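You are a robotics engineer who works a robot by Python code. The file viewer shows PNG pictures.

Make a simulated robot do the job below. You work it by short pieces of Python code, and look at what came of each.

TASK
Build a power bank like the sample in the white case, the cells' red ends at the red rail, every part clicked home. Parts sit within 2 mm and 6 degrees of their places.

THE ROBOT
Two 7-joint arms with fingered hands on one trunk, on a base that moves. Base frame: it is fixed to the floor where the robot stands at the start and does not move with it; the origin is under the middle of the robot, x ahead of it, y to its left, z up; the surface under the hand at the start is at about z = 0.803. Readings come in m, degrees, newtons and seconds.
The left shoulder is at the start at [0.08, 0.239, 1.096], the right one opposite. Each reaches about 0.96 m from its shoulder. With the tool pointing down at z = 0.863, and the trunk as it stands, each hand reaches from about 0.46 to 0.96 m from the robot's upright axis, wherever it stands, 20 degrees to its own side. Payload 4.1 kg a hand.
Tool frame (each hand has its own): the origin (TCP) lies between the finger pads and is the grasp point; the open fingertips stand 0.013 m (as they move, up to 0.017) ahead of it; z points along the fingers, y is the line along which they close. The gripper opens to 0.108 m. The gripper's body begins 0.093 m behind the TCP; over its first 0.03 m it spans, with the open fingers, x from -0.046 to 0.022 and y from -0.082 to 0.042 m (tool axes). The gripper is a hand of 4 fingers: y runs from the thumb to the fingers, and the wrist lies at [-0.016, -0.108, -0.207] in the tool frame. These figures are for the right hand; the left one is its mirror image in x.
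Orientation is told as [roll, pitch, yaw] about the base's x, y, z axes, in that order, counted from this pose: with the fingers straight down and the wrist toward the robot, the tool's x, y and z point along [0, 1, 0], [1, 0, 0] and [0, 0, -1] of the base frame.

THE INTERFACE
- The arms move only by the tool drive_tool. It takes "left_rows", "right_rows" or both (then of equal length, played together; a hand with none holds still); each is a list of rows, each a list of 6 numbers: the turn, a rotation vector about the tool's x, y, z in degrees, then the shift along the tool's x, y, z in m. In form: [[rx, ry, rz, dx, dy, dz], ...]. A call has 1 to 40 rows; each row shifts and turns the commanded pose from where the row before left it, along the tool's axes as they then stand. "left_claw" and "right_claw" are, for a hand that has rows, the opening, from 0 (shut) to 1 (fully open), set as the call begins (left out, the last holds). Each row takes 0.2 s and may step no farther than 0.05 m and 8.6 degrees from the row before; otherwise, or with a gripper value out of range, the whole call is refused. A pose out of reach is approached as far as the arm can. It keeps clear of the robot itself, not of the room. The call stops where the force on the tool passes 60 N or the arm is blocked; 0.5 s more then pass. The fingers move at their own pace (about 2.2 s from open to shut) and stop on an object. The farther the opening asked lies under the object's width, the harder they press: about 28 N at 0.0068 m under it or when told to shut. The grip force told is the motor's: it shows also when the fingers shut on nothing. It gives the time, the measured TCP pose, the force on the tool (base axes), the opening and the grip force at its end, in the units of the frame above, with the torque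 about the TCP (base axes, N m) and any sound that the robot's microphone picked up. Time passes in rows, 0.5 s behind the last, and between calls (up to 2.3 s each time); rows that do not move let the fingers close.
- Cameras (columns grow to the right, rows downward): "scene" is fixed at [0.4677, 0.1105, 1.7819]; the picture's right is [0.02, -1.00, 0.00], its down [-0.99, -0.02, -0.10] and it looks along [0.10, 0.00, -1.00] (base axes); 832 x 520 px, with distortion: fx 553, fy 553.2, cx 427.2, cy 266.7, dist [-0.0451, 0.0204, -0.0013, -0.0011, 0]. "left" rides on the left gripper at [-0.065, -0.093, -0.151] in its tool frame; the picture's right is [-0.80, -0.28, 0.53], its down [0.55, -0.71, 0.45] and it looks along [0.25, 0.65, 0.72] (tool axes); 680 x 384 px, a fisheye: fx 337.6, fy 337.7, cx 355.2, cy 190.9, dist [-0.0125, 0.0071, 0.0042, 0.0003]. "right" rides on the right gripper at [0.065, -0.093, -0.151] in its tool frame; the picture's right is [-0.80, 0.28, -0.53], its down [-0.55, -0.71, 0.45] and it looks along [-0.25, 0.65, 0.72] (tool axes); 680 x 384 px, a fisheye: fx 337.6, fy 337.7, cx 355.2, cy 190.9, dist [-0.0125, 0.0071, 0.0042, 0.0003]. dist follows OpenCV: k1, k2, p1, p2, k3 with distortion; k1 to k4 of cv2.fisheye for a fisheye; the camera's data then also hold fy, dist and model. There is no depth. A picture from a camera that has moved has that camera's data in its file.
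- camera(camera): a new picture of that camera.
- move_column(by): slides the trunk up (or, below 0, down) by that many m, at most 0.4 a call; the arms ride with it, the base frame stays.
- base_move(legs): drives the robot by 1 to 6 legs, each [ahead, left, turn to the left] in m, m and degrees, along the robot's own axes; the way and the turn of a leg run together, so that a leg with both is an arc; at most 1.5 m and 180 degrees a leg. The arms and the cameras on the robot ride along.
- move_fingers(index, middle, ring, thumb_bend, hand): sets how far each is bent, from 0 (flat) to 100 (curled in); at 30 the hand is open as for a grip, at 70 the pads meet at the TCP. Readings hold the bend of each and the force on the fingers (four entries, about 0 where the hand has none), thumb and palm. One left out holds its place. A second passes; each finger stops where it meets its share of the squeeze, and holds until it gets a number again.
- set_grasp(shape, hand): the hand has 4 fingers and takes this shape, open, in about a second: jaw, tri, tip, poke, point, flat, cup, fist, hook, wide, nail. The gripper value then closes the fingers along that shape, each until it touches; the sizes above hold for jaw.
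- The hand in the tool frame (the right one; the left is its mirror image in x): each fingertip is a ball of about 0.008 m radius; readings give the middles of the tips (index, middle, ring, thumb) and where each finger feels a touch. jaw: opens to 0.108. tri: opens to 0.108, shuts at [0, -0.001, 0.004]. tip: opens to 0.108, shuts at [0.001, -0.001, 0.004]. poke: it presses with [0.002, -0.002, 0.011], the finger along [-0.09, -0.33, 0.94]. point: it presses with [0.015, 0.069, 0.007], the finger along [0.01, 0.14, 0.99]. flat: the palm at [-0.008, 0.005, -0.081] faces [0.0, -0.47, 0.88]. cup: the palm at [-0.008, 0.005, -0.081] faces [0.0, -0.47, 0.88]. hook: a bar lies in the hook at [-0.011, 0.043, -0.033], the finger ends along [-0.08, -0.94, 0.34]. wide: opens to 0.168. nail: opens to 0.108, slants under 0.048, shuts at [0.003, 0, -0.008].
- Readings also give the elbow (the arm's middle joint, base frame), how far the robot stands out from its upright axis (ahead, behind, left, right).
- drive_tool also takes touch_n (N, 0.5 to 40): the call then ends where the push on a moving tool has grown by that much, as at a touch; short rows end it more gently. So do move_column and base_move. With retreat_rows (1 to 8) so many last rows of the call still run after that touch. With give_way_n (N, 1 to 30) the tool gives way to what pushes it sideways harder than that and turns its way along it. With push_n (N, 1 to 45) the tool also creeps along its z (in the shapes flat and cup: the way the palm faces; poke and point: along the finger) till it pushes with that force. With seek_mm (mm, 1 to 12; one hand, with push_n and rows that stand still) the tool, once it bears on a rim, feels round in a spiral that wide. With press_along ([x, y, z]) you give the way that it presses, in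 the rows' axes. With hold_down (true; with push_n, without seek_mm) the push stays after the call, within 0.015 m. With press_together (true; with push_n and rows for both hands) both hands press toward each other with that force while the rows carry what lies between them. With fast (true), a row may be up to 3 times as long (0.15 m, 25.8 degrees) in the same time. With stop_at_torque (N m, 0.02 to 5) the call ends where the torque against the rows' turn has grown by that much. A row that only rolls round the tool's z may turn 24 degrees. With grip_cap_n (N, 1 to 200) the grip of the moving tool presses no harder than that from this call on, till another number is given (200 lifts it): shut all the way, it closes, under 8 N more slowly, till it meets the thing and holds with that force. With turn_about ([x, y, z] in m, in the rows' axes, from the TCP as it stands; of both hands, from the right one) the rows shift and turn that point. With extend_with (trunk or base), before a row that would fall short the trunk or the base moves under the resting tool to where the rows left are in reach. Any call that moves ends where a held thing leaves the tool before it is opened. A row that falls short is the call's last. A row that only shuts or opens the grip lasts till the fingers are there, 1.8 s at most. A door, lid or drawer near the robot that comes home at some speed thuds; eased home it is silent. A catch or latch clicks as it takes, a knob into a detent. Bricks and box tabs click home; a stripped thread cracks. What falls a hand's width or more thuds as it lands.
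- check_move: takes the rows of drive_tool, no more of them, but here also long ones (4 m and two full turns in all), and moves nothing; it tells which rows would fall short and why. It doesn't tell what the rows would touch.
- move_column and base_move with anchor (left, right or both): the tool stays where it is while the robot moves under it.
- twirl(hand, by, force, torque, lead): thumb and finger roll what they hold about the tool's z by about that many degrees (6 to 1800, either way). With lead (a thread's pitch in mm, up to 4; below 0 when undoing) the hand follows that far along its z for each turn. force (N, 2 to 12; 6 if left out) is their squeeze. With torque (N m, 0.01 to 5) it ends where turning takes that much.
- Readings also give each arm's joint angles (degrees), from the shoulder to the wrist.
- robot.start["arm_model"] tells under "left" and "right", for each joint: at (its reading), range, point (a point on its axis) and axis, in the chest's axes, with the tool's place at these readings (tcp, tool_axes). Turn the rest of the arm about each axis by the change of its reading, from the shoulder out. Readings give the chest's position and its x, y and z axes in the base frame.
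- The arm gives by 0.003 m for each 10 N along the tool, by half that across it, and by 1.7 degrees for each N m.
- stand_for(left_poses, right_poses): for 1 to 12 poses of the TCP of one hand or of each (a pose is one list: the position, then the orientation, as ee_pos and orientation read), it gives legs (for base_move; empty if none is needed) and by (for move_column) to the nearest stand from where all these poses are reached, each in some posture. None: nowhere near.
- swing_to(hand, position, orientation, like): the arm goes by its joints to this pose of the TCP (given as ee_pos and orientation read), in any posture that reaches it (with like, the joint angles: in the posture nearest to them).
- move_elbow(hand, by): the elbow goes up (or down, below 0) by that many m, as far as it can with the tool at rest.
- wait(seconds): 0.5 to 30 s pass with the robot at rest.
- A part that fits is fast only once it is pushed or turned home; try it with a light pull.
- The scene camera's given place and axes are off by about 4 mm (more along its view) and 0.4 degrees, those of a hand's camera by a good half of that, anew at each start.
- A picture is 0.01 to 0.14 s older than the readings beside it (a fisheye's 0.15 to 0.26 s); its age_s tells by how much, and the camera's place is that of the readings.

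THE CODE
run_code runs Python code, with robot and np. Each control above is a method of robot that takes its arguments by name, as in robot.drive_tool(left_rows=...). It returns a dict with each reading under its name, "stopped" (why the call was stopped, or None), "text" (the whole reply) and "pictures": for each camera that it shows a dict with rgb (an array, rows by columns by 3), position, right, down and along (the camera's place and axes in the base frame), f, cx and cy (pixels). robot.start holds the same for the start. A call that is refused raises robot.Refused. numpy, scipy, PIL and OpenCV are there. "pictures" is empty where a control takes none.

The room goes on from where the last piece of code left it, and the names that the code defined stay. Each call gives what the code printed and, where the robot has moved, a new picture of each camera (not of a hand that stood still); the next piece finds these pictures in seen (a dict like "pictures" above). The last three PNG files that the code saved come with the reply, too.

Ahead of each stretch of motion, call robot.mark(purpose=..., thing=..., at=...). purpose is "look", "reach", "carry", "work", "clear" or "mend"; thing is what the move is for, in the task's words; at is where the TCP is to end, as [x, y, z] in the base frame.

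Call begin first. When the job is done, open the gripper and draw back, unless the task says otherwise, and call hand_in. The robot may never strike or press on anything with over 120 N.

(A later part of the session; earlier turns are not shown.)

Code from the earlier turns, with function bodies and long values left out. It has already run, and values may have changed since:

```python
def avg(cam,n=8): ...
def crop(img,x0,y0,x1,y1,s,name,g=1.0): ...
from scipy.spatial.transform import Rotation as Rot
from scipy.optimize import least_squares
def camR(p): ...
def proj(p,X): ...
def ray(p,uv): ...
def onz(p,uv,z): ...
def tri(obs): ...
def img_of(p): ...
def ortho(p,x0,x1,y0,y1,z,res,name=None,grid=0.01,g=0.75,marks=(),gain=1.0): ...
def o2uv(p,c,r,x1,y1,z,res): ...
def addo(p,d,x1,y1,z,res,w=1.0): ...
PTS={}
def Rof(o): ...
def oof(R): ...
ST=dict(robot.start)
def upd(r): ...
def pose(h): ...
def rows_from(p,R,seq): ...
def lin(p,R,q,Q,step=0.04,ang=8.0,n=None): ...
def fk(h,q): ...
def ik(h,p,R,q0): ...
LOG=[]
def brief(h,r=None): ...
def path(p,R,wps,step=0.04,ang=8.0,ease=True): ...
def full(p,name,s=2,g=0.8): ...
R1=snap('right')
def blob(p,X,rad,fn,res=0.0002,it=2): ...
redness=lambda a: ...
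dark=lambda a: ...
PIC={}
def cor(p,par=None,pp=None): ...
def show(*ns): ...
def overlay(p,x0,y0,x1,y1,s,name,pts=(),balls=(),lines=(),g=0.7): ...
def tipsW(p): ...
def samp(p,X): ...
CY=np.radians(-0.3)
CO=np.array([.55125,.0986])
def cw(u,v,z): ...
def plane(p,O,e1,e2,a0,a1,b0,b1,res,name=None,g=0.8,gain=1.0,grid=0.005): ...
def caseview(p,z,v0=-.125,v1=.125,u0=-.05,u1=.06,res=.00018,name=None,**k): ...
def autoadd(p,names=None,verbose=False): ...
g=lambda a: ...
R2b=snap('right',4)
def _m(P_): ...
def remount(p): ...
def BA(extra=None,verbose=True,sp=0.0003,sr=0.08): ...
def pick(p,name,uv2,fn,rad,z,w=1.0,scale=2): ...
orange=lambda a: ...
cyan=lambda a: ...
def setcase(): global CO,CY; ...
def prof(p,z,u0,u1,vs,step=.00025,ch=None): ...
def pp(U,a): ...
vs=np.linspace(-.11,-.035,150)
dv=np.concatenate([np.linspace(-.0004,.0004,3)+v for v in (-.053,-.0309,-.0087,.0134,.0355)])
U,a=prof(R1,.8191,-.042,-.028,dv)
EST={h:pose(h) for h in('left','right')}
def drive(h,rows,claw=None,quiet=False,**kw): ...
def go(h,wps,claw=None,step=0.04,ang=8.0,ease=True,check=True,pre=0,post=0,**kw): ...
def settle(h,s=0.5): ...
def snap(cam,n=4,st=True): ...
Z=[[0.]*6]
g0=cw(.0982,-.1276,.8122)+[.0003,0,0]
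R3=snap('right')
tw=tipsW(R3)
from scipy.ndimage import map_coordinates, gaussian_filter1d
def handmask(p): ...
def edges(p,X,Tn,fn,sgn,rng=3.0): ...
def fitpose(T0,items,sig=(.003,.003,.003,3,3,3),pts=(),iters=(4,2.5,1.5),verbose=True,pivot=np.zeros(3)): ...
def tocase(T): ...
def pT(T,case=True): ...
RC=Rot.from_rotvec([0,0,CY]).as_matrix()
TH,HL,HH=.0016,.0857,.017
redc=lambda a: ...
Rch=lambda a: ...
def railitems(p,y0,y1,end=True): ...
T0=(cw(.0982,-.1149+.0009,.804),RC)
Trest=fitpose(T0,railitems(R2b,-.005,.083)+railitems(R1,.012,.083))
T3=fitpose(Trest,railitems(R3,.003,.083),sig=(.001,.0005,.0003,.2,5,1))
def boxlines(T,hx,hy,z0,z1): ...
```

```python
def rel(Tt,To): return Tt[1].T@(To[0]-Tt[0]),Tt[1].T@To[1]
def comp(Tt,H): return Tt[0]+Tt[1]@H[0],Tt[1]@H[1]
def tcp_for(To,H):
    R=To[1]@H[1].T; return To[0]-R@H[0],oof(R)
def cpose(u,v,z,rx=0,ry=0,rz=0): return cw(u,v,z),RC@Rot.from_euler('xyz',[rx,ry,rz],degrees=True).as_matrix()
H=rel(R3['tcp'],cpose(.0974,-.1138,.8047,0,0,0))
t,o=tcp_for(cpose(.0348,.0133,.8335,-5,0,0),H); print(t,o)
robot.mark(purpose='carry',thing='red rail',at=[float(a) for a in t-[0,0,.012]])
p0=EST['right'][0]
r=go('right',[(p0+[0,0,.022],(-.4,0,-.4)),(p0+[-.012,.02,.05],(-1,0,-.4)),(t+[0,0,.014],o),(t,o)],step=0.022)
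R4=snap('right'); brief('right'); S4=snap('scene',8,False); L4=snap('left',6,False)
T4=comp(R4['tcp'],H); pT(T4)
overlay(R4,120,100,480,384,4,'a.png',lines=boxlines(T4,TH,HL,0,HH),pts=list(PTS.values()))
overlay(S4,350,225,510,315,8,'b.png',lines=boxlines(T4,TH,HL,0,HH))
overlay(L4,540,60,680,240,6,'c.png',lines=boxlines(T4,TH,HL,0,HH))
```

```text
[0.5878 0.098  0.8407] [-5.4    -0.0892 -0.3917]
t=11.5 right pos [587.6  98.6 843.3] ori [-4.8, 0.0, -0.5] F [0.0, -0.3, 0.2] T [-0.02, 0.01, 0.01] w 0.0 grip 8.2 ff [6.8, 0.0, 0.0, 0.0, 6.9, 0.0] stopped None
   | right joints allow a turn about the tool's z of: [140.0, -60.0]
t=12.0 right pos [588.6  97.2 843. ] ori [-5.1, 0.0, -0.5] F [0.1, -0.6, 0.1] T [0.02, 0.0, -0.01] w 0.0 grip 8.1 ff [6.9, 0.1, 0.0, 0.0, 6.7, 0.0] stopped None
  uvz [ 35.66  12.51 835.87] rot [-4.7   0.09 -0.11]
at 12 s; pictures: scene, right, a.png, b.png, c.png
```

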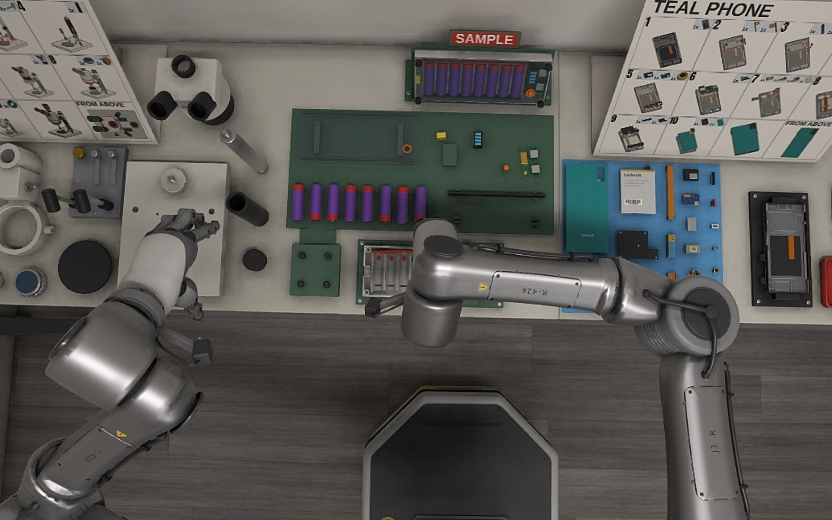

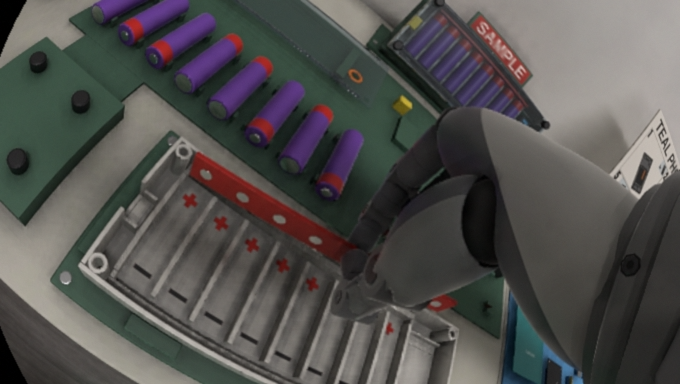

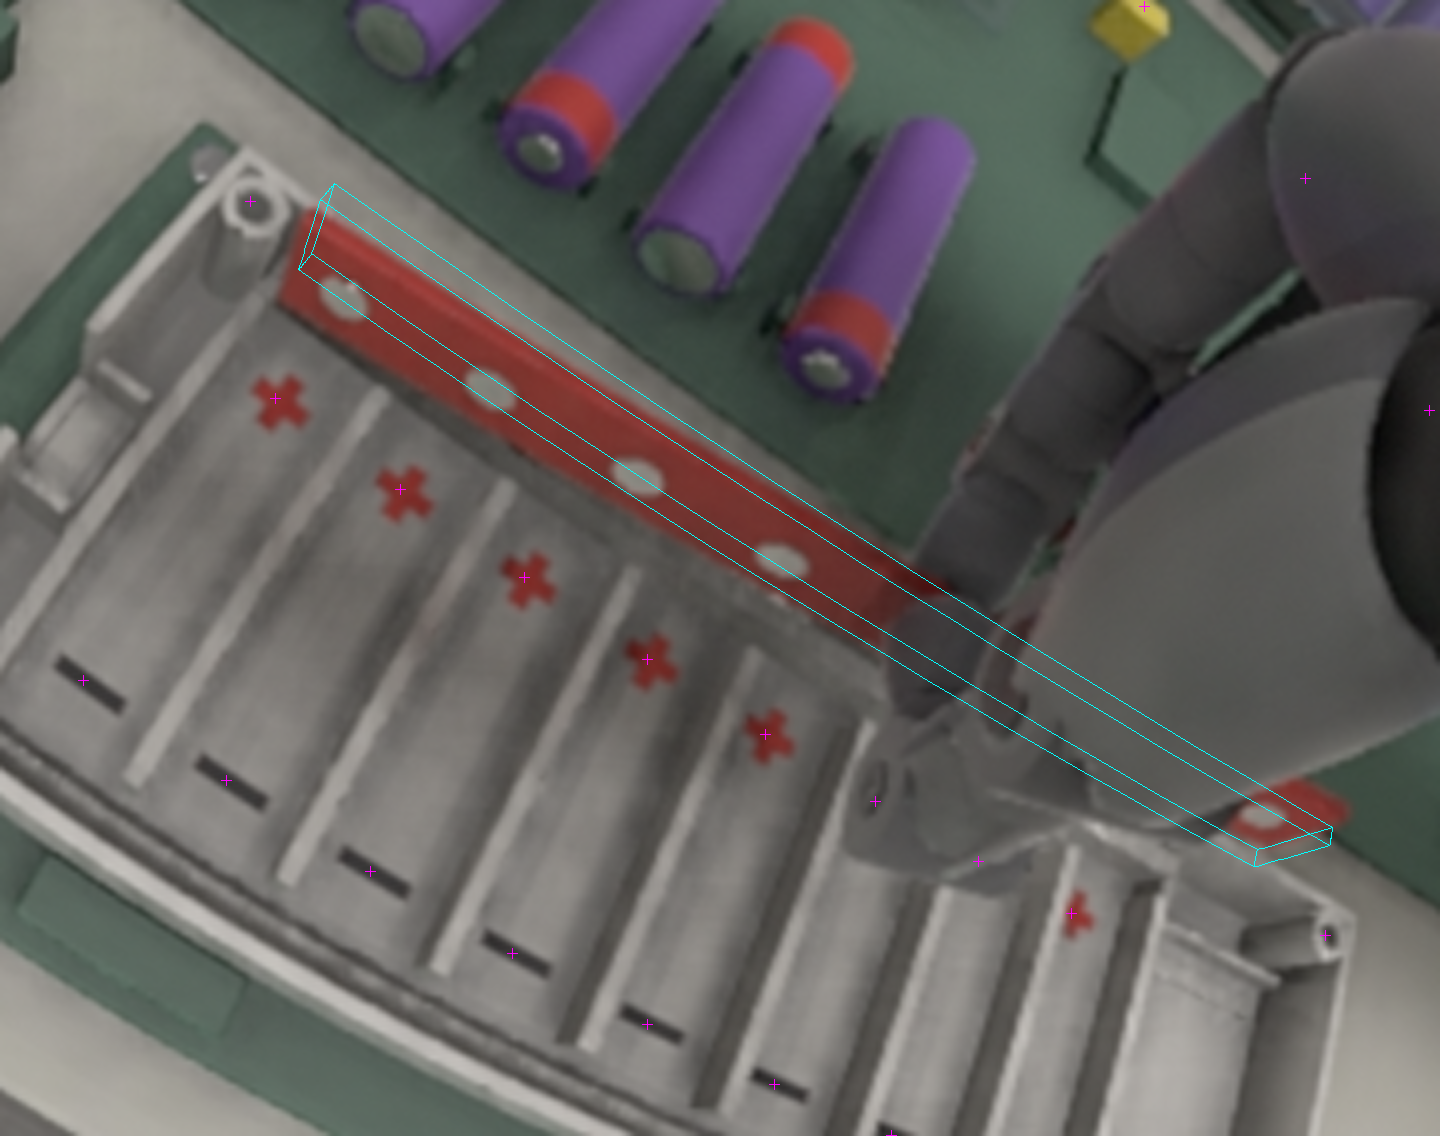

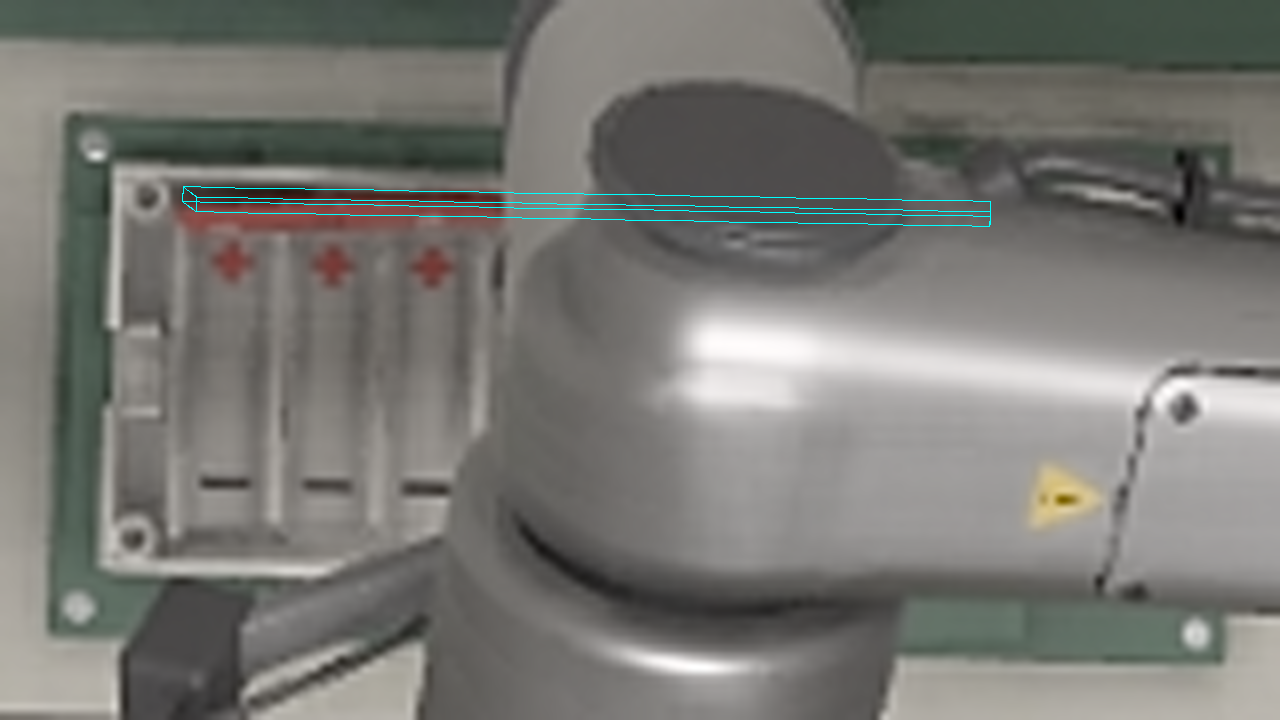

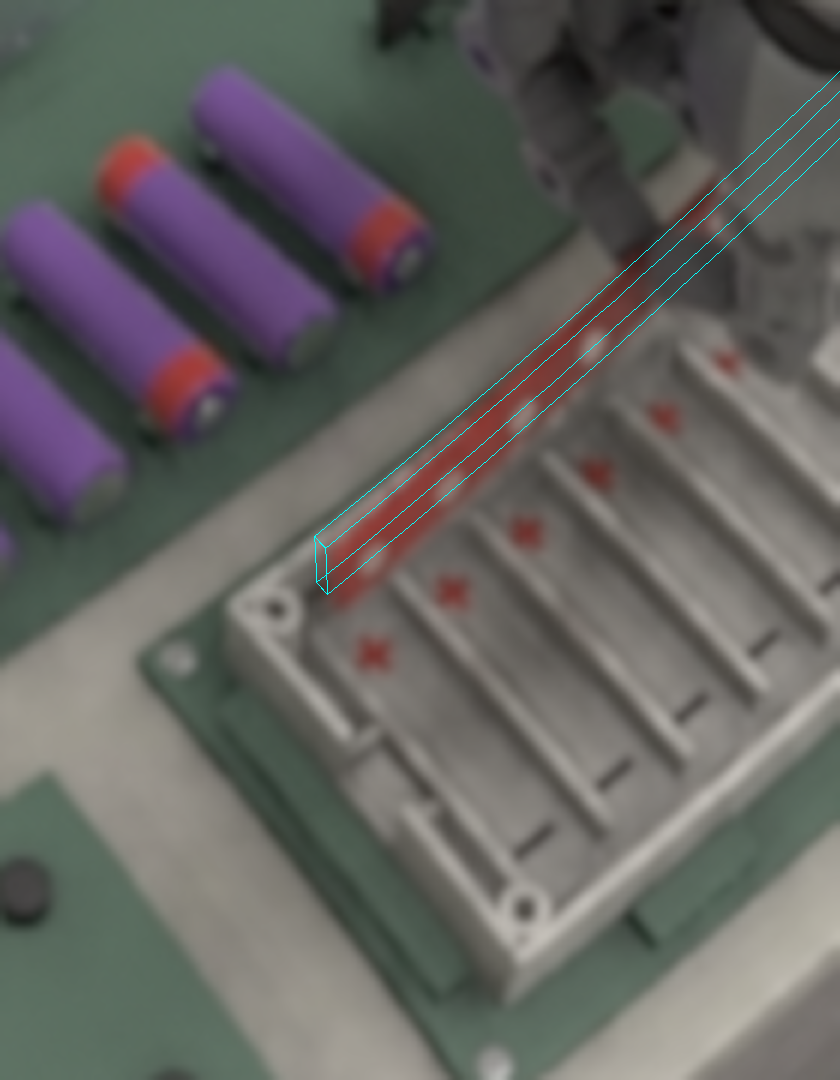

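```python
print(autoadd(R4,['p0','p1','p2','p3','p4','m0','m1','m2','m3','m4','m5','hFL','hNL'],True))
print(autoadd(L4,['p0','p1','p2','p3','m0','m1','m2','hFL','hNL'],True))
pick(R4,'ring',(356*2,76*2),orange,.012,.817)
for k,uv in dict(p2=(32,204),p3=(63,232),p4=(98,261),p5=(138,291),p6=(180,319)).items():
    pass
overlay(R3,0,0,680,384,2,'c.png',pts=list(PTS.values()))
print(autoadd(R3,['p3','p4','p5','p6','p7','hFR'],True))
s=BA(); setcase(); RC=Rot.from_rotvec([0,0,CY]).as_matrix()
def railitems2(p,y0,y1): return [(p,(TH,y0,HH),(TH,y1,HH),(1,0,1),redc,-1),(p,(-TH,y0,0),(-TH,y1,0),(-1,0,-1),redc,-1)]
Tg=cpose(.0345,.0125,.8358,-4.7,0,2.9)
T4=fitpose(Tg,railitems(R4,.003,.083)+railitems2(S4,.02,.082)+railitems2(L4,.0,.08)+[(R4,(TH,-.084,HH),(TH,-.076,HH),(1,0,1),redc,-1)],iters=(6,4,2.5,1.5)); pT(T4)
overlay(R4,150,120,480,340,4,'a.png',lines=boxlines(T4,TH,HL,0,HH),pts=list(PTS.values()))
overlay(S4,355,235,425,275,16,'b.png',lines=boxlines(T4,TH,HL,0,HH))
tw=tipsW(R4); print([T4[1].T@(x-T4[0])*1000 for x in tw[[0,3]]])
```

```text
p0 [-0.14 -0.95  0.  ] [189.7 200.2]
p1 [-0.08 -0.85 -0.  ] [220.7 222.9]
p2 [-0.06 -0.74  0.  ] [251.7 244.6]
p3 [ 0.02 -0.72  0.  ] [282.4 265. ]
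p4 [ 0.1  -0.67  0.  ] [311.9 283.6]
m0 [ 0.   -1.08  0.  ] [142.  270.8]
m1 [ 0.1  -0.76  0.  ] [177.5 295.3]
m2 [ 0.16 -0.56  0.  ] [213.1 317.8]
m3 [ 0.12 -0.63  0.  ] [248.7 338.2]
m4 [ 0.15 -0.55  0.  ] [282.4 355.7]
m5 [ 0.12 -0.85  0.  ] [314.4 370.9]
hFL [-0.3  -0.97  0.  ] [183.2 151.4]
hNL [ 0.08 -1.04 -0.  ] [ 97.5 262.9]
13
p0 [ 0.49 -0.15 -0.  ] [601.9 168.5]
p1 [ 0.44 -0.24  0.  ] [615.  158.3]
p2 [ 0.39 -0.28 -0.  ] [627.3 148.3]
p3 [ 0.51 -0.57  0.  ] [639.2 138.5]
m0 [ 0.22 -0.91  0.  ] [628.9 199.5]
m1 [ 0.3  -0.68  0.  ] [642.2 188.4]
m2 [ 0.47 -1.32  0.  ] [655.1 177.2]
hFL [ 0.46 -0.15  0.  ] [585.5 161.1]
hNL [ 0.48 -0.03  0.  ] [627. 211.]
9
p3 [-0.61 -1.07  0.  ] [ 31.6 203.5]
p4 [-0.59 -0.79  0.  ] [ 62.9 232.1]
p5 [-0.61 -0.51 -0.  ] [ 98.2 261.3]
p6 [-0.59 -0.26  0.  ] [137.9 290.6]
p7 [-0.6   0.01  0.  ] [180.2 318.4]
hFR [-0.95  0.53  0.  ] [294.9 343. ]
6
rms 0.37364387196315485
scene [ 0.1  -0.43 -0.27] [ 1.8 -1.5  1.1]
left [-0.03  0.09 -0.05] [ 0.8  0.7 -0.7]
right [-0.    0.09 -0.08] [ 0.6 -1.5 -2.5]
  pic scene [ 0. -0.  0.] [ 0. -0. -0.]
  pic right [-0.04 -0.02 -0.  ] [ 0.   0.1 -0.1]
  pic left [-0.03 -0.    0.03] [ 0.  -0.   0.1]
  pic right [ 0.07 -0.06 -0.01] [ 0.9  0.1 -1.5]
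  pic right [-0.06 -0.    0.01] [-0.1 -0.3 -0.4]
  pic right [ 0.05 -0.01 -0.03] [-0.2  0.3 -0. ]
  pic left [ 0.04 -0.01 -0.03] [-0.   0.  -0.1]
  pic right [0.06 0.05 0.02] [ 0.3 -0.1  0.7]
case [0.5521 0.0985] -0.564180397170588 floor 0.8124320016621678 top 0.8315189042185931
  resid ['53:-0.01/0.06', '53:0.01/0.14', '43:-0.15/0.14', '8:-0.00/0.06', '41:0.01/0.10', '41:0.53/0.16', '53:0.29/0.12', '53:-0.32/0.33', '5:0.03/0.10']
  uvz [ 34.41  13.37 838.19] rot [-6.12  4.29  1.77]
[array([  6.748 , -11.9178,  11.4315]), array([ -7.2762, -12.7234,  12.1112])]
at 12 s; pictures: c.png, a.png, b.png
```

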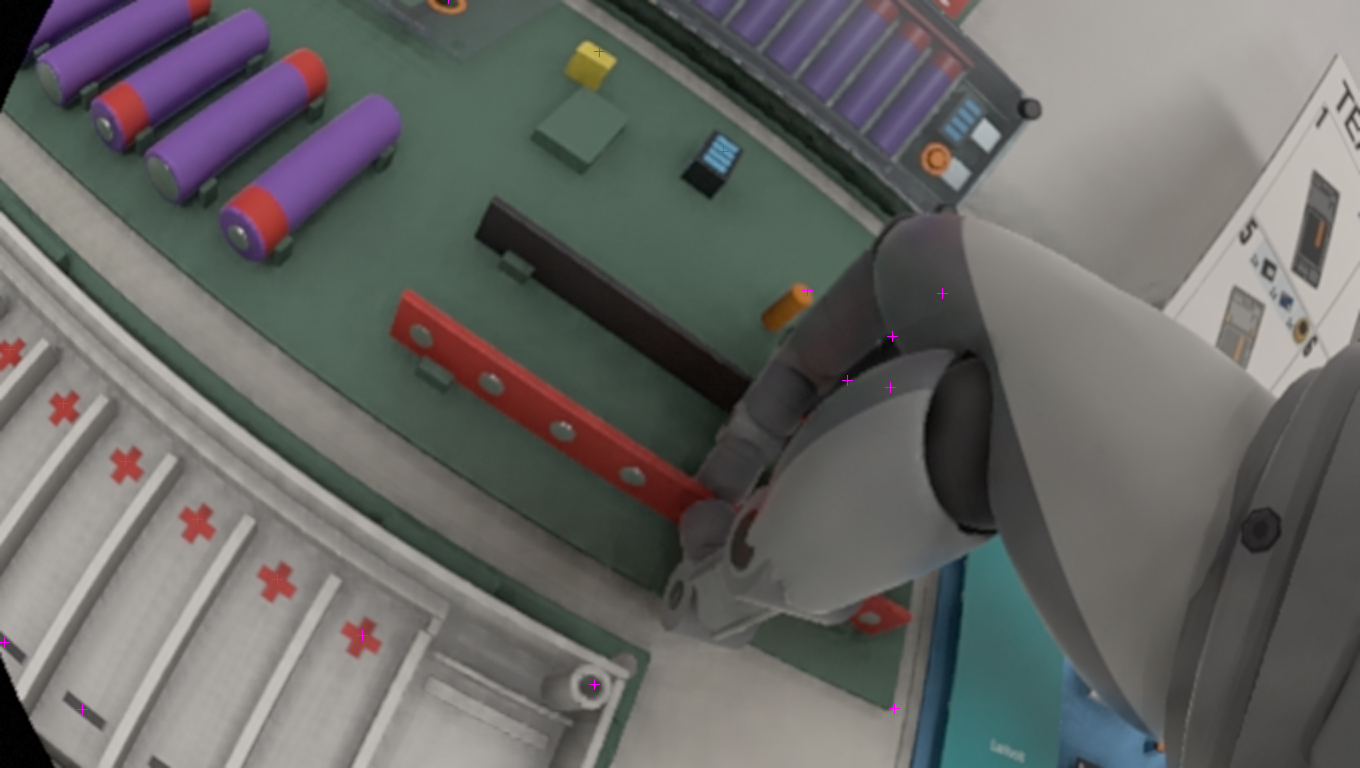

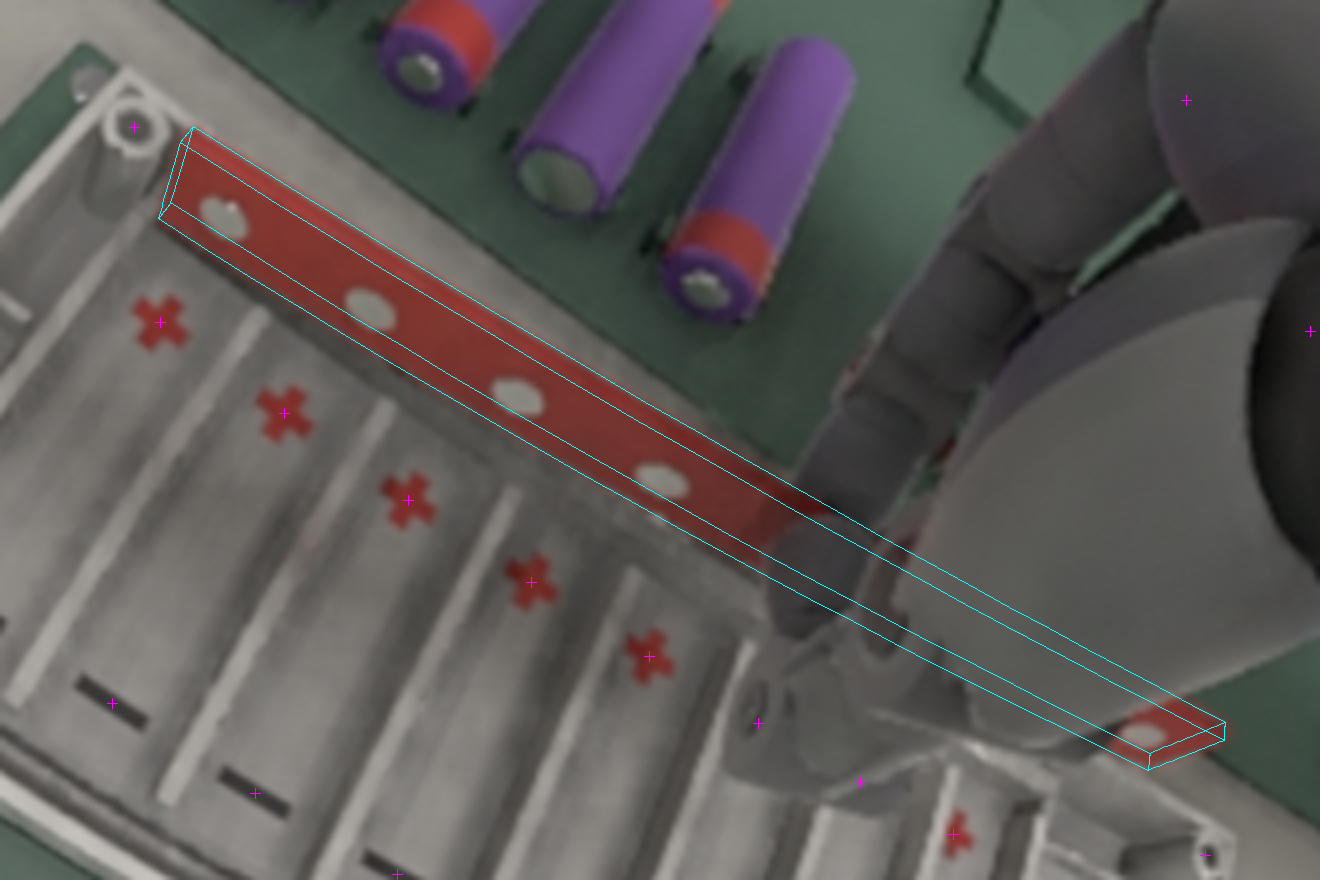

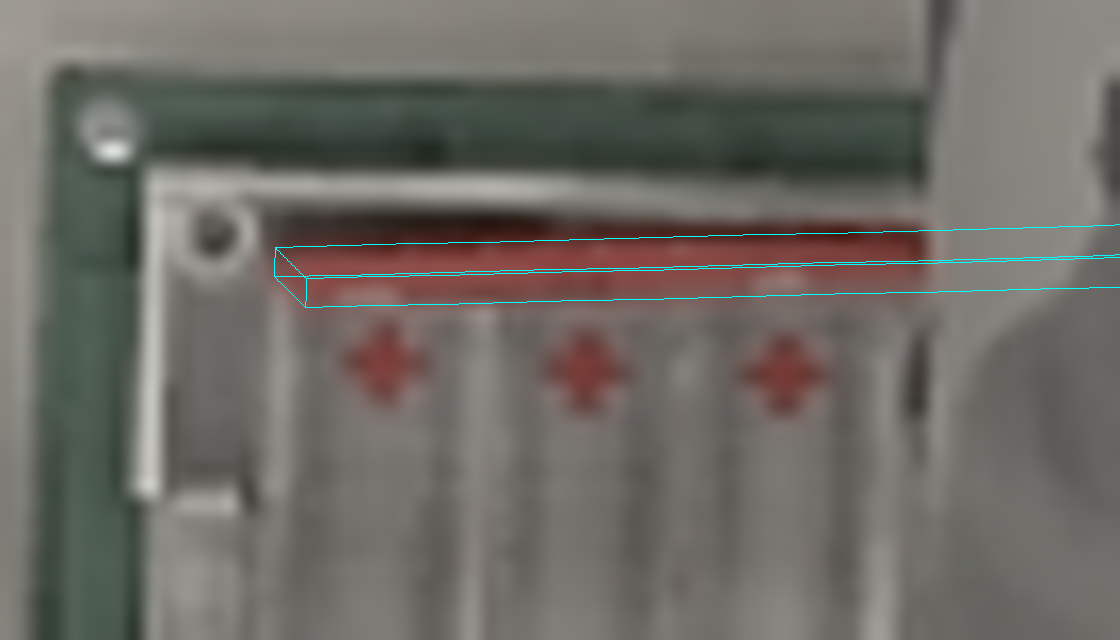

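```python
ZF=np.mean([PTS[f'p{i}'][2] for i in range(8)]); ZT=PTS['hFL'][2]
H=rel(R4['tcp'],T4)
def railat(u,v,z,rx,ry=0,rz=0):
    t,R=cpose(u,v,z,rx,ry,rz); return t-R@np.array([0,HL,0]),R
t,o=tcp_for(railat(.0342,.0988,ZF+.0070,-7.5,0,0.2),H); print(t,o)
r=go('right',[(t+[0,0,.005],o),(t,o)],step=0.004,ang=2)
R5=snap('right'); brief('right'); S5=snap('scene',8,False); L5=snap('left',6,False)
def refit(p,names=None,verbose=False):
    """fit this picture's own pose to the known marks"""
    D=[]
    for k in names:
        X=PTS[k]; uv0=proj(cor(p),X)
        if not(12<uv0[0]<p['rgb'].shape[1]-12 and 12<uv0[1]<p['rgb'].shape[0]-12): continue
        uv,Y=blob(p,X,*( (.007,redness) if k[0]=='p' else (.006,dark) if k[0]=='m' else (.0036,dark)),it=3)
        if np.linalg.norm(Y-X)<.0025: D.append((X,uv))
    X=np.array([d[0] for d in D]); U=np.array([d[1] for d in D]); sg=np.array([np.radians(.1)]*3+[.0005]*3)
    s=least_squares(lambda v:np.concatenate([(proj(cor(p,None,v),X)-U).ravel()/.25,v/sg]),np.zeros(6),loss='soft_l1',x_scale=sg)
    PIC[id(p)]=s.x; KEEP.append(p); print('  refit',len(D),np.degrees(s.x[:3]).round(2),(s.x[3:]*1000).round(2),'rms',np.std(s.fun[:-6]*.25).round(2))
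KEEP=[]
refit(R5,['p0','p1','p2','p3','p4','m0','m1','m2','m3','m4','m5','hFL','hNL']); refit(L5,['p0','p1','p2','m0','m1','hFL','hNL'])
Tg=comp(R5['tcp'],H); pT(Tg)
T5=fitpose(Tg,railitems(R5,.003,.083)+railitems2(S5,.02,.082)+railitems2(L5,.0,.08)+[(R5,(TH,-.084,HH),(TH,-.076,HH),(1,0,1),redc,-1)],sig=(.0005,.0005,.0005,1,2,1),iters=(3,2,1.5)); pT(T5)
print('corner',(tocase((T5[0]+T5[1]@[0,HL,0],T5[1]))[0]*1000),'slot top',ZF+.008, 'index',tocase((tipsW(R5)[0],RC))[0]*1000,ZT)
sl=[(cw(.0326,-.0747,ZF+.008),cw(.0326,.1013,ZF+.008))]
overlay(R5,160,130,360,290,7,'a.png',lines=sl)
overlay(S5,355,235,425,275,16,'b.png',lines=boxlines(T5,TH,HL,0,HH))
```

```text
[0.5879 0.0977 0.8359] [-6.3552 -4.3292 -1.9747]
t=13.7 right pos [587.9  97.3 834.7] ori [-6.5, -4.3, -1.8] F [-0.5, 0.1, -0.5] T [-0.02, -0.03, 0.02] w 0.0 grip 8.4 ff [6.8, 0.1, 0.0, 0.0, 6.8, 0.0] stopped None
   | right joints allow a turn about the tool's z of: [310.0, -60.0]
t=14.2 right pos [587.8  97.3 834.8] ori [-6.5, -4.3, -1.8] F [-0.2, 0.6, 0.0] T [-0.05, 0.02, 0.04] w 0.0 grip 8.3 ff [7.0, 0.0, 0.0, 0.0, 6.8, 0.0] stopped None
  refit 12 [-0.02  0.05  0.06] [-0.41  0.26  0.83] rms 0.11
  refit 7 [ 0.01 -0.   -0.02] [-0.11 -0.03 -0.03] rms 0.13
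  uvz [ 34.33  13.37 829.5 ] rot [-7.64  0.03  0.36]
  resid ['53:0.03/0.10', '53:0.03/0.14', '45:-0.14/0.16', '8:0.02/0.06', '41:-0.06/0.06', '40:0.34/0.12', '53:0.23/0.09', '53:-0.30/0.36', '5:-0.13/0.10']
  uvz [ 34.09  13.17 829.94] rot [-7.16  0.86  0.5 ]
corner [ 33.1927  98.1918 819.2577] slot top 0.820423494739198 index [ 40.5934   2.128  841.4769] 0.8315346758404732
at 14 s; pictures: scene, right, a.png, b.png
```

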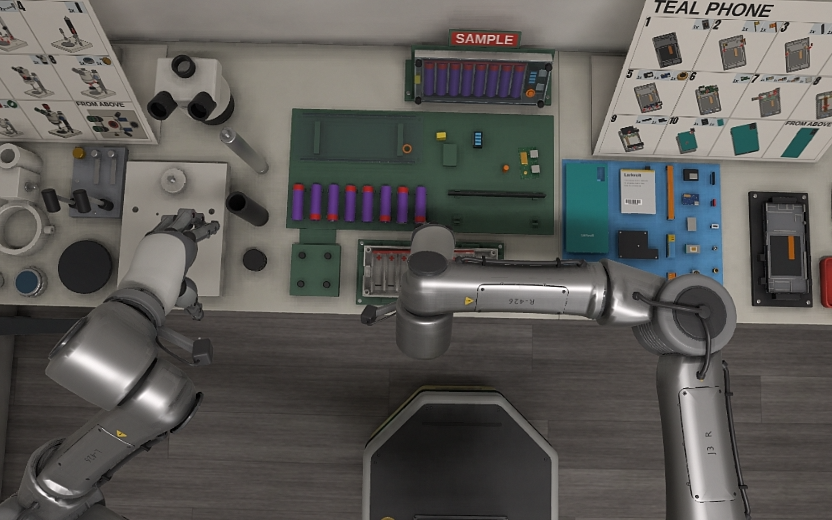

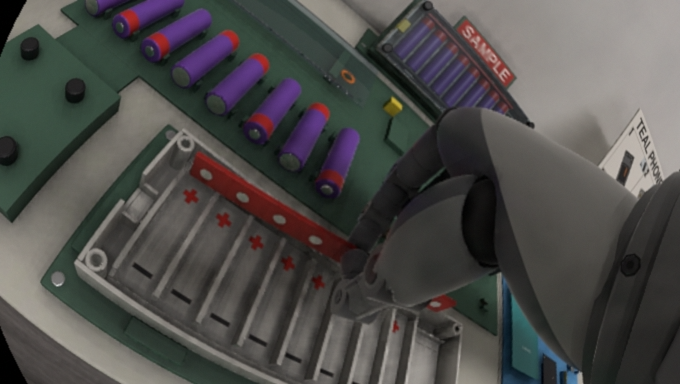

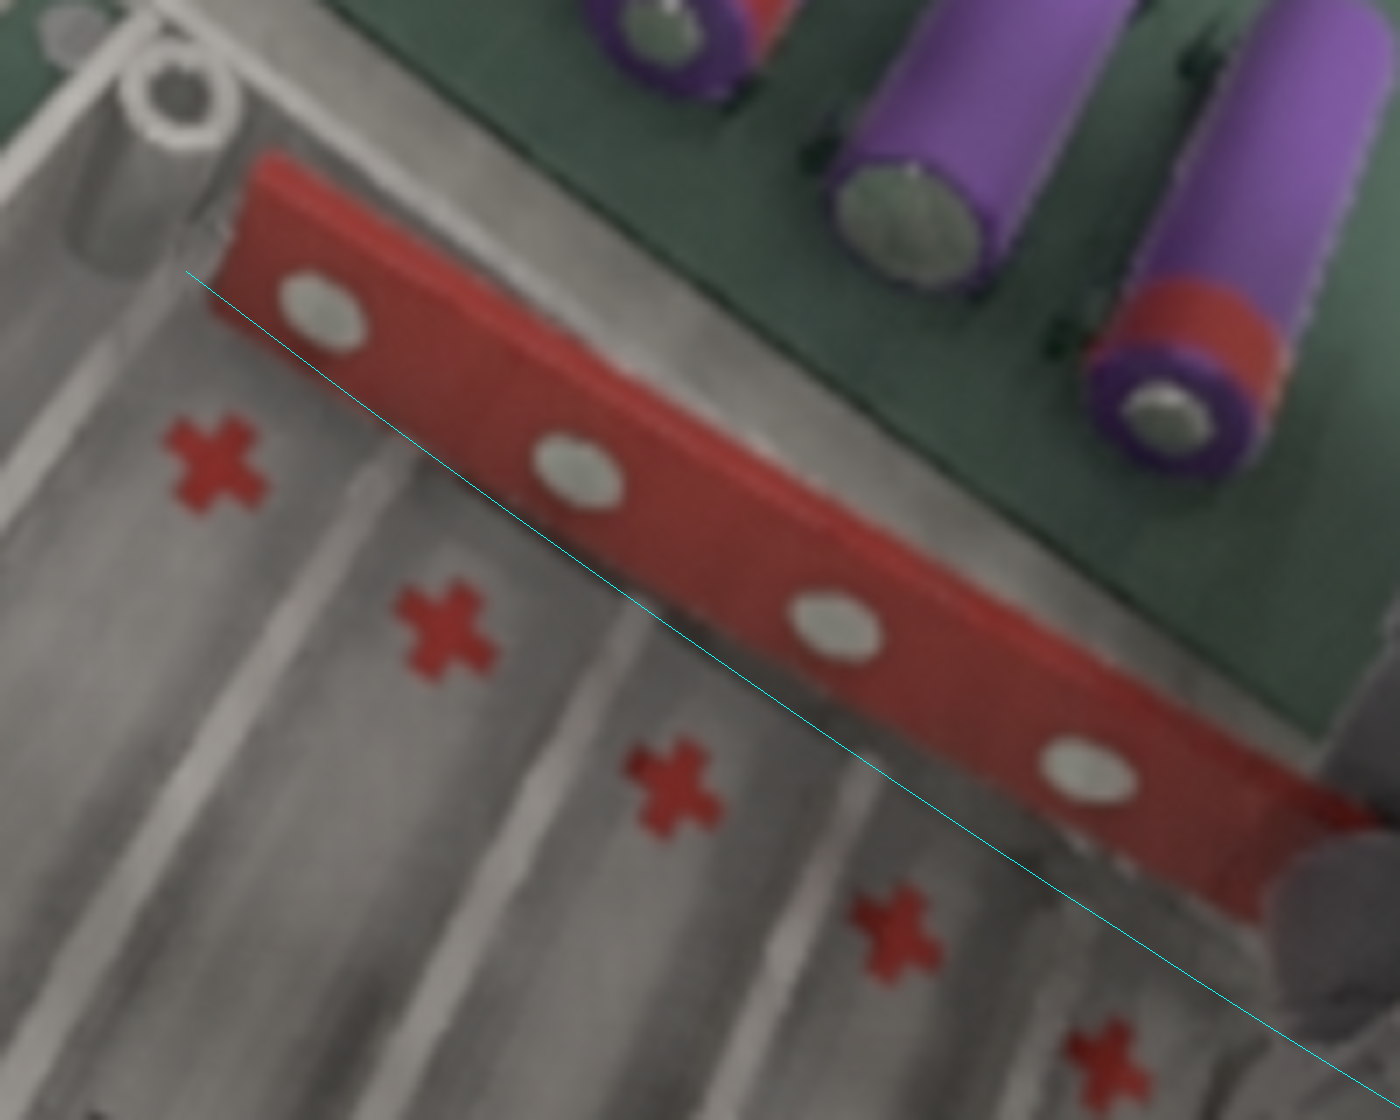

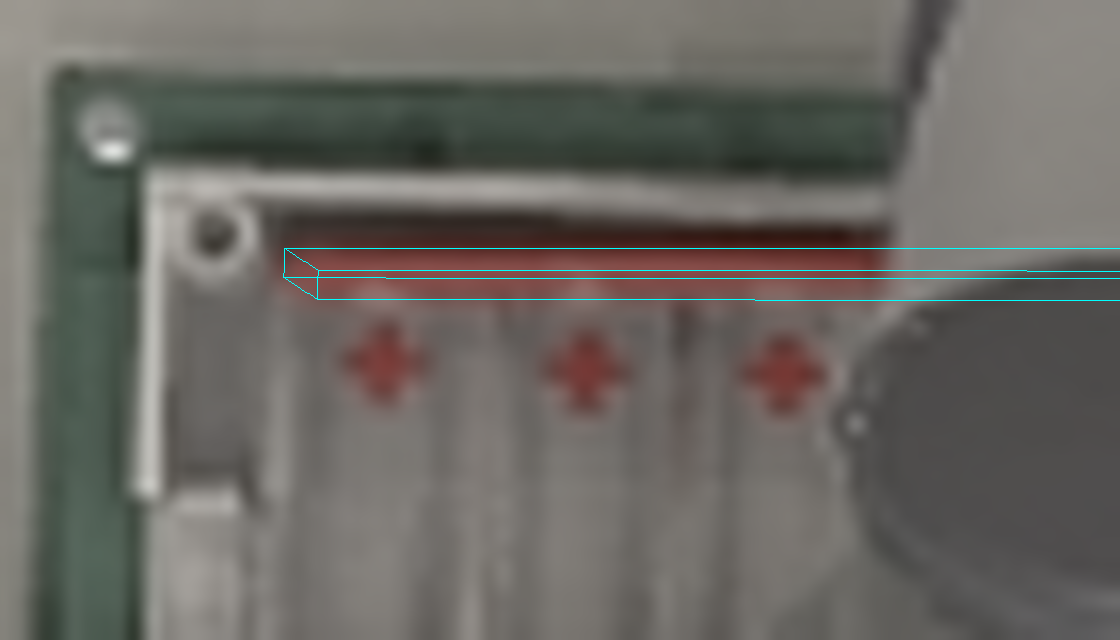

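```python
H=rel(R5['tcp'],T5)
t,o=tcp_for(railat(.0347,.0988,ZF+.0068,-7.5,0.5,0.05),H); print(t,o)
r=go('right',[(t,o)],step=0.002,ang=1,post=1)
r=go('right',[(t-[0,0,.006],o)],step=0.001,ease=False,touch_n=2.0)
R6=snap('right'); brief('right'); S6=snap('scene',8,False); L6=snap('left',6,False)
refit(R6,['p0','p1','p2','p3','p4','m0','m1','m2','m3','m4','m5','hFL','hNL']); refit(L6,['p0','p1','p2','m0','m1','hFL','hNL'])
Tg=comp(R6['tcp'],H); pT(Tg)
T6=fitpose(Tg,railitems(R6,.003,.083)+railitems2(S6,.02,.082)+railitems2(L6,.0,.08)+[(R6,(TH,-.084,HH),(TH,-.076,HH),(1,0,1),redc,-1)],sig=(.0005,.0005,.0005,1,2,1),iters=(3,2,1.5)); pT(T6)
print('corner',(tocase((T6[0]+T6[1]@[0,HL,0],T6[1]))[0]*1000),'slot top',ZF+.008, 'index',tocase((tipsW(R6)[0],RC))[0]*1000,ZT)
overlay(R6,160,130,360,290,7,'a.png')
overlay(S6,355,235,425,275,16,'b.png',lines=boxlines(T6,TH,HL,0,HH))
```

```text
[0.5884 0.098  0.8354] [-6.8259 -4.6749 -2.2184]
t=15.1 right pos [588.1  98.5 835.7] ori [-6.6, -4.6, -2.3] F [-0.7, -0.3, -0.1] T [0.0, -0.01, 0.0] w 0.0 grip 7.8 ff [6.6, 0.0, 0.0, 0.0, 6.7, 0.0] stopped None
   | right joints allow a turn about the tool's z of: [310.0, -60.0]
t=17.0 right pos [588.3  98.6 831. ] ori [-6.6, -4.6, -2.3] F [-1.1, 0.4, 0.0] T [0.01, 0.02, 0.0] w 0.0 grip 8.9 ff [7.0, 0.1, 0.0, 0.0, 7.0, 0.0] stopped None
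   | right joints allow a turn about the tool's z of: [300.0, -60.0]
t=17.5 right pos [588.2  98.6 831. ] ori [-6.6, -4.6, -2.3] F [0.3, -0.2, -0.8] T [0.01, 0.0, -0.03] w 0.0 grip 8.2 ff [6.7, 0.0, 0.0, 0.1, 6.7, 0.0] stopped None
  refit 12 [-0.01 -0.01  0.05] [ 0.51 -0.46  0.08] rms 0.16
  refit 7 [ 0.01  0.01 -0.01] [-0.1  -0.02 -0.03] rms 0.13
  uvz [ 34.63  14.47 826.11] rot [-7.27  0.57 -0.01]
  resid ['53:0.05/0.09', '51:0.02/0.18', '45:-0.10/0.12', '8:0.04/0.04', '41:-0.12/0.13', '39:0.19/0.11', '53:0.18/0.14', '51:-0.15/0.46', '5:-0.06/0.12']
  uvz [ 35.18  13.62 825.86] rot [-8.17  0.24  0.1 ]
corner [ 34.9815  98.448  813.6778] slot top 0.820423494739198 index [ 40.9717   3.4012 837.6967] 0.8315346758404732
at 18 s; pictures: scene, right, a.png, b.png
```

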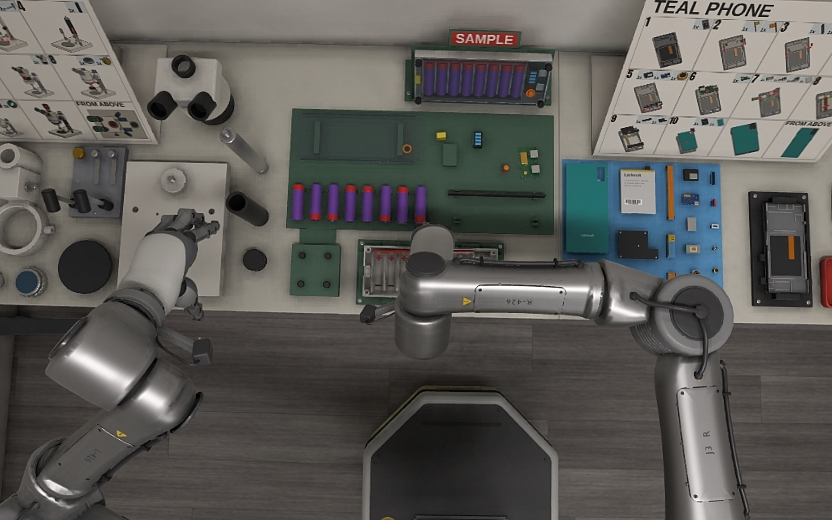

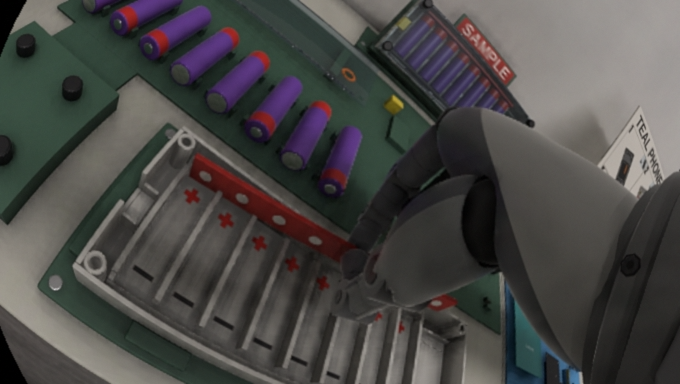

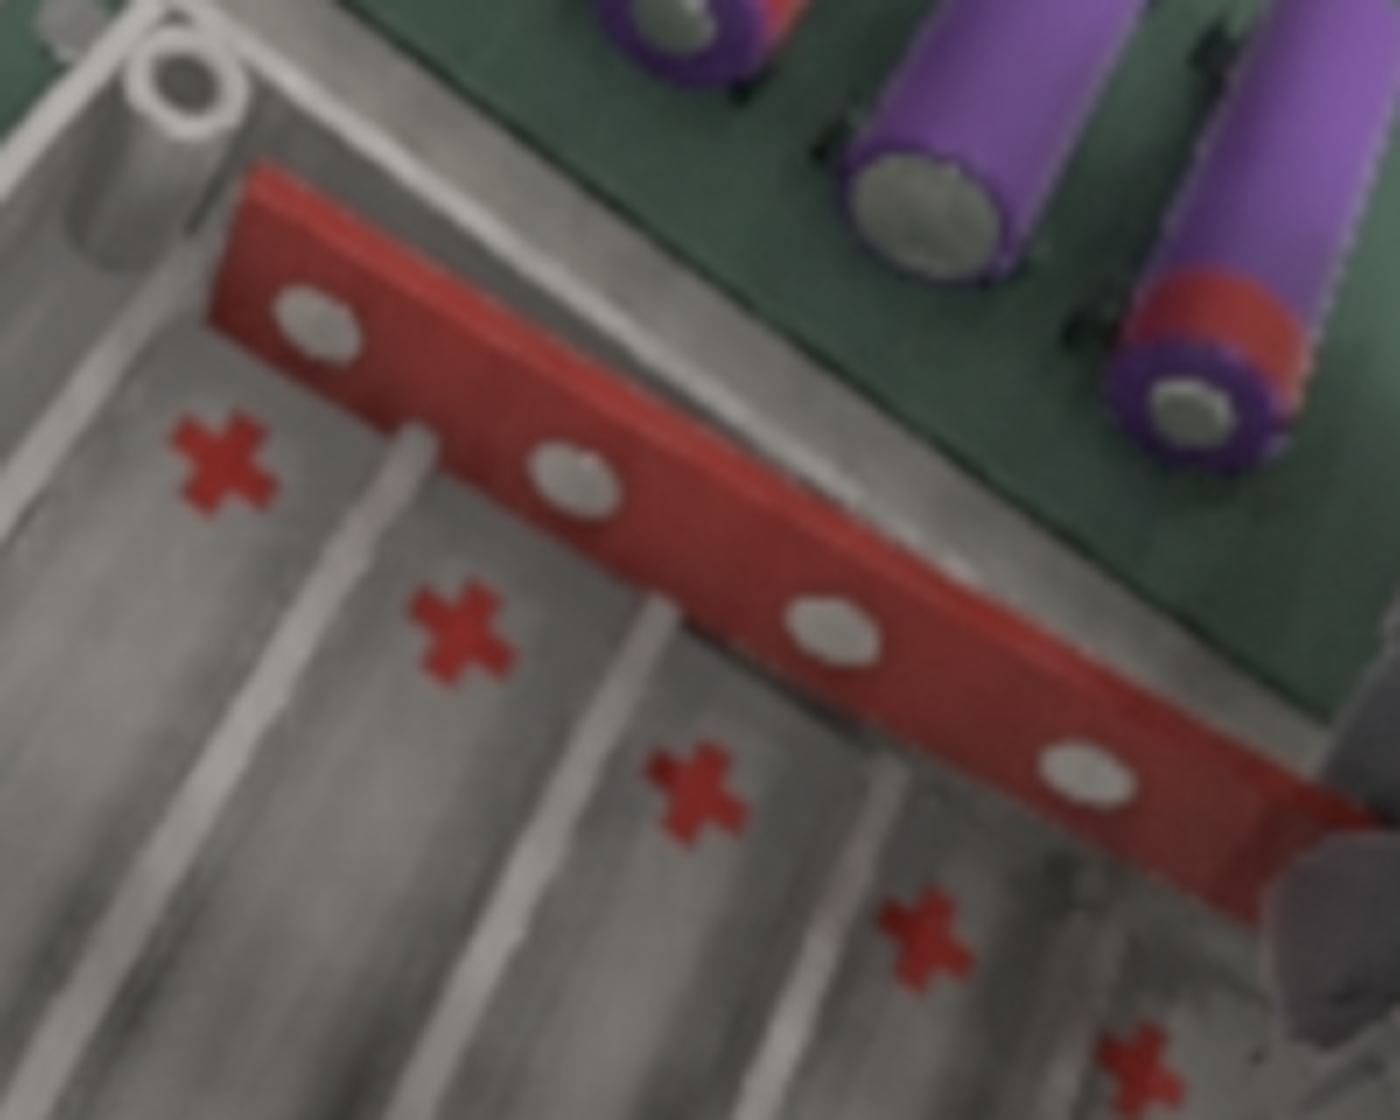

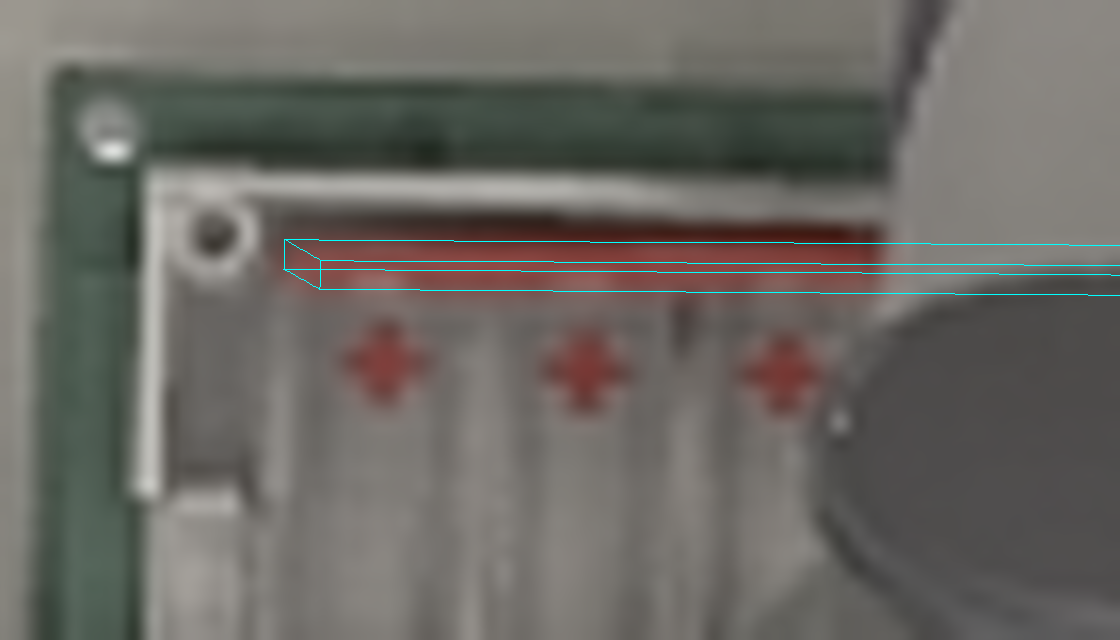

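```python
H=rel(R6['tcp'],T6)
t,o=tcp_for(railat(.0348,.0988,.8137,-5.0,0.2,0.0),H); print(t,o)
r=go('right',[(t,o)],step=0.001,ang=0.6,ease=False,touch_n=2.0)
R7=snap('right'); brief('right')
print('index',tocase((tipsW(R7)[0],RC))[0]*1000,ZT)
overlay(R7,160,130,480,340,4,'a.png')
```

```text
[0.5878 0.0981 0.8256] [-3.4193 -4.5336 -2.6667]
t=18.8 right pos [587.1  98.1 829. ] ori [-5.4, -4.6, -2.3] F [-0.2, 0.3, 1.5] T [0.01, 0.0, -0.02] w 0.0 grip 8.2 ff [8.2, 0.0, 0.0, 0.1, 7.2, 0.0] stopped stopped in row 4 (right hand): the force on the tool changed by as much as was asked; the commanded pose now lies on the row's line, as far along as the tool got
   | right joints allow a turn about the tool's z of: [310.0, -70.0]
   | stopped in row 4 (right hand): the force on the tool changed by as much as was asked; the commanded pose now lies on the row's line, as far along as the tool got
t=19.3 right pos [587.1  98.2 829.1] ori [-5.4, -4.6, -2.3] F [0.3, 0.9, 0.2] T [-0.01, -0.01, 0.0] w 0.0 grip 8.2 ff [7.6, 0.0, 0.0, 0.1, 7.0, 0.0] stopped None
index [ 39.8667   2.8582 835.8588] 0.8315346758404732
at 19 s; pictures: scene, a.png
```

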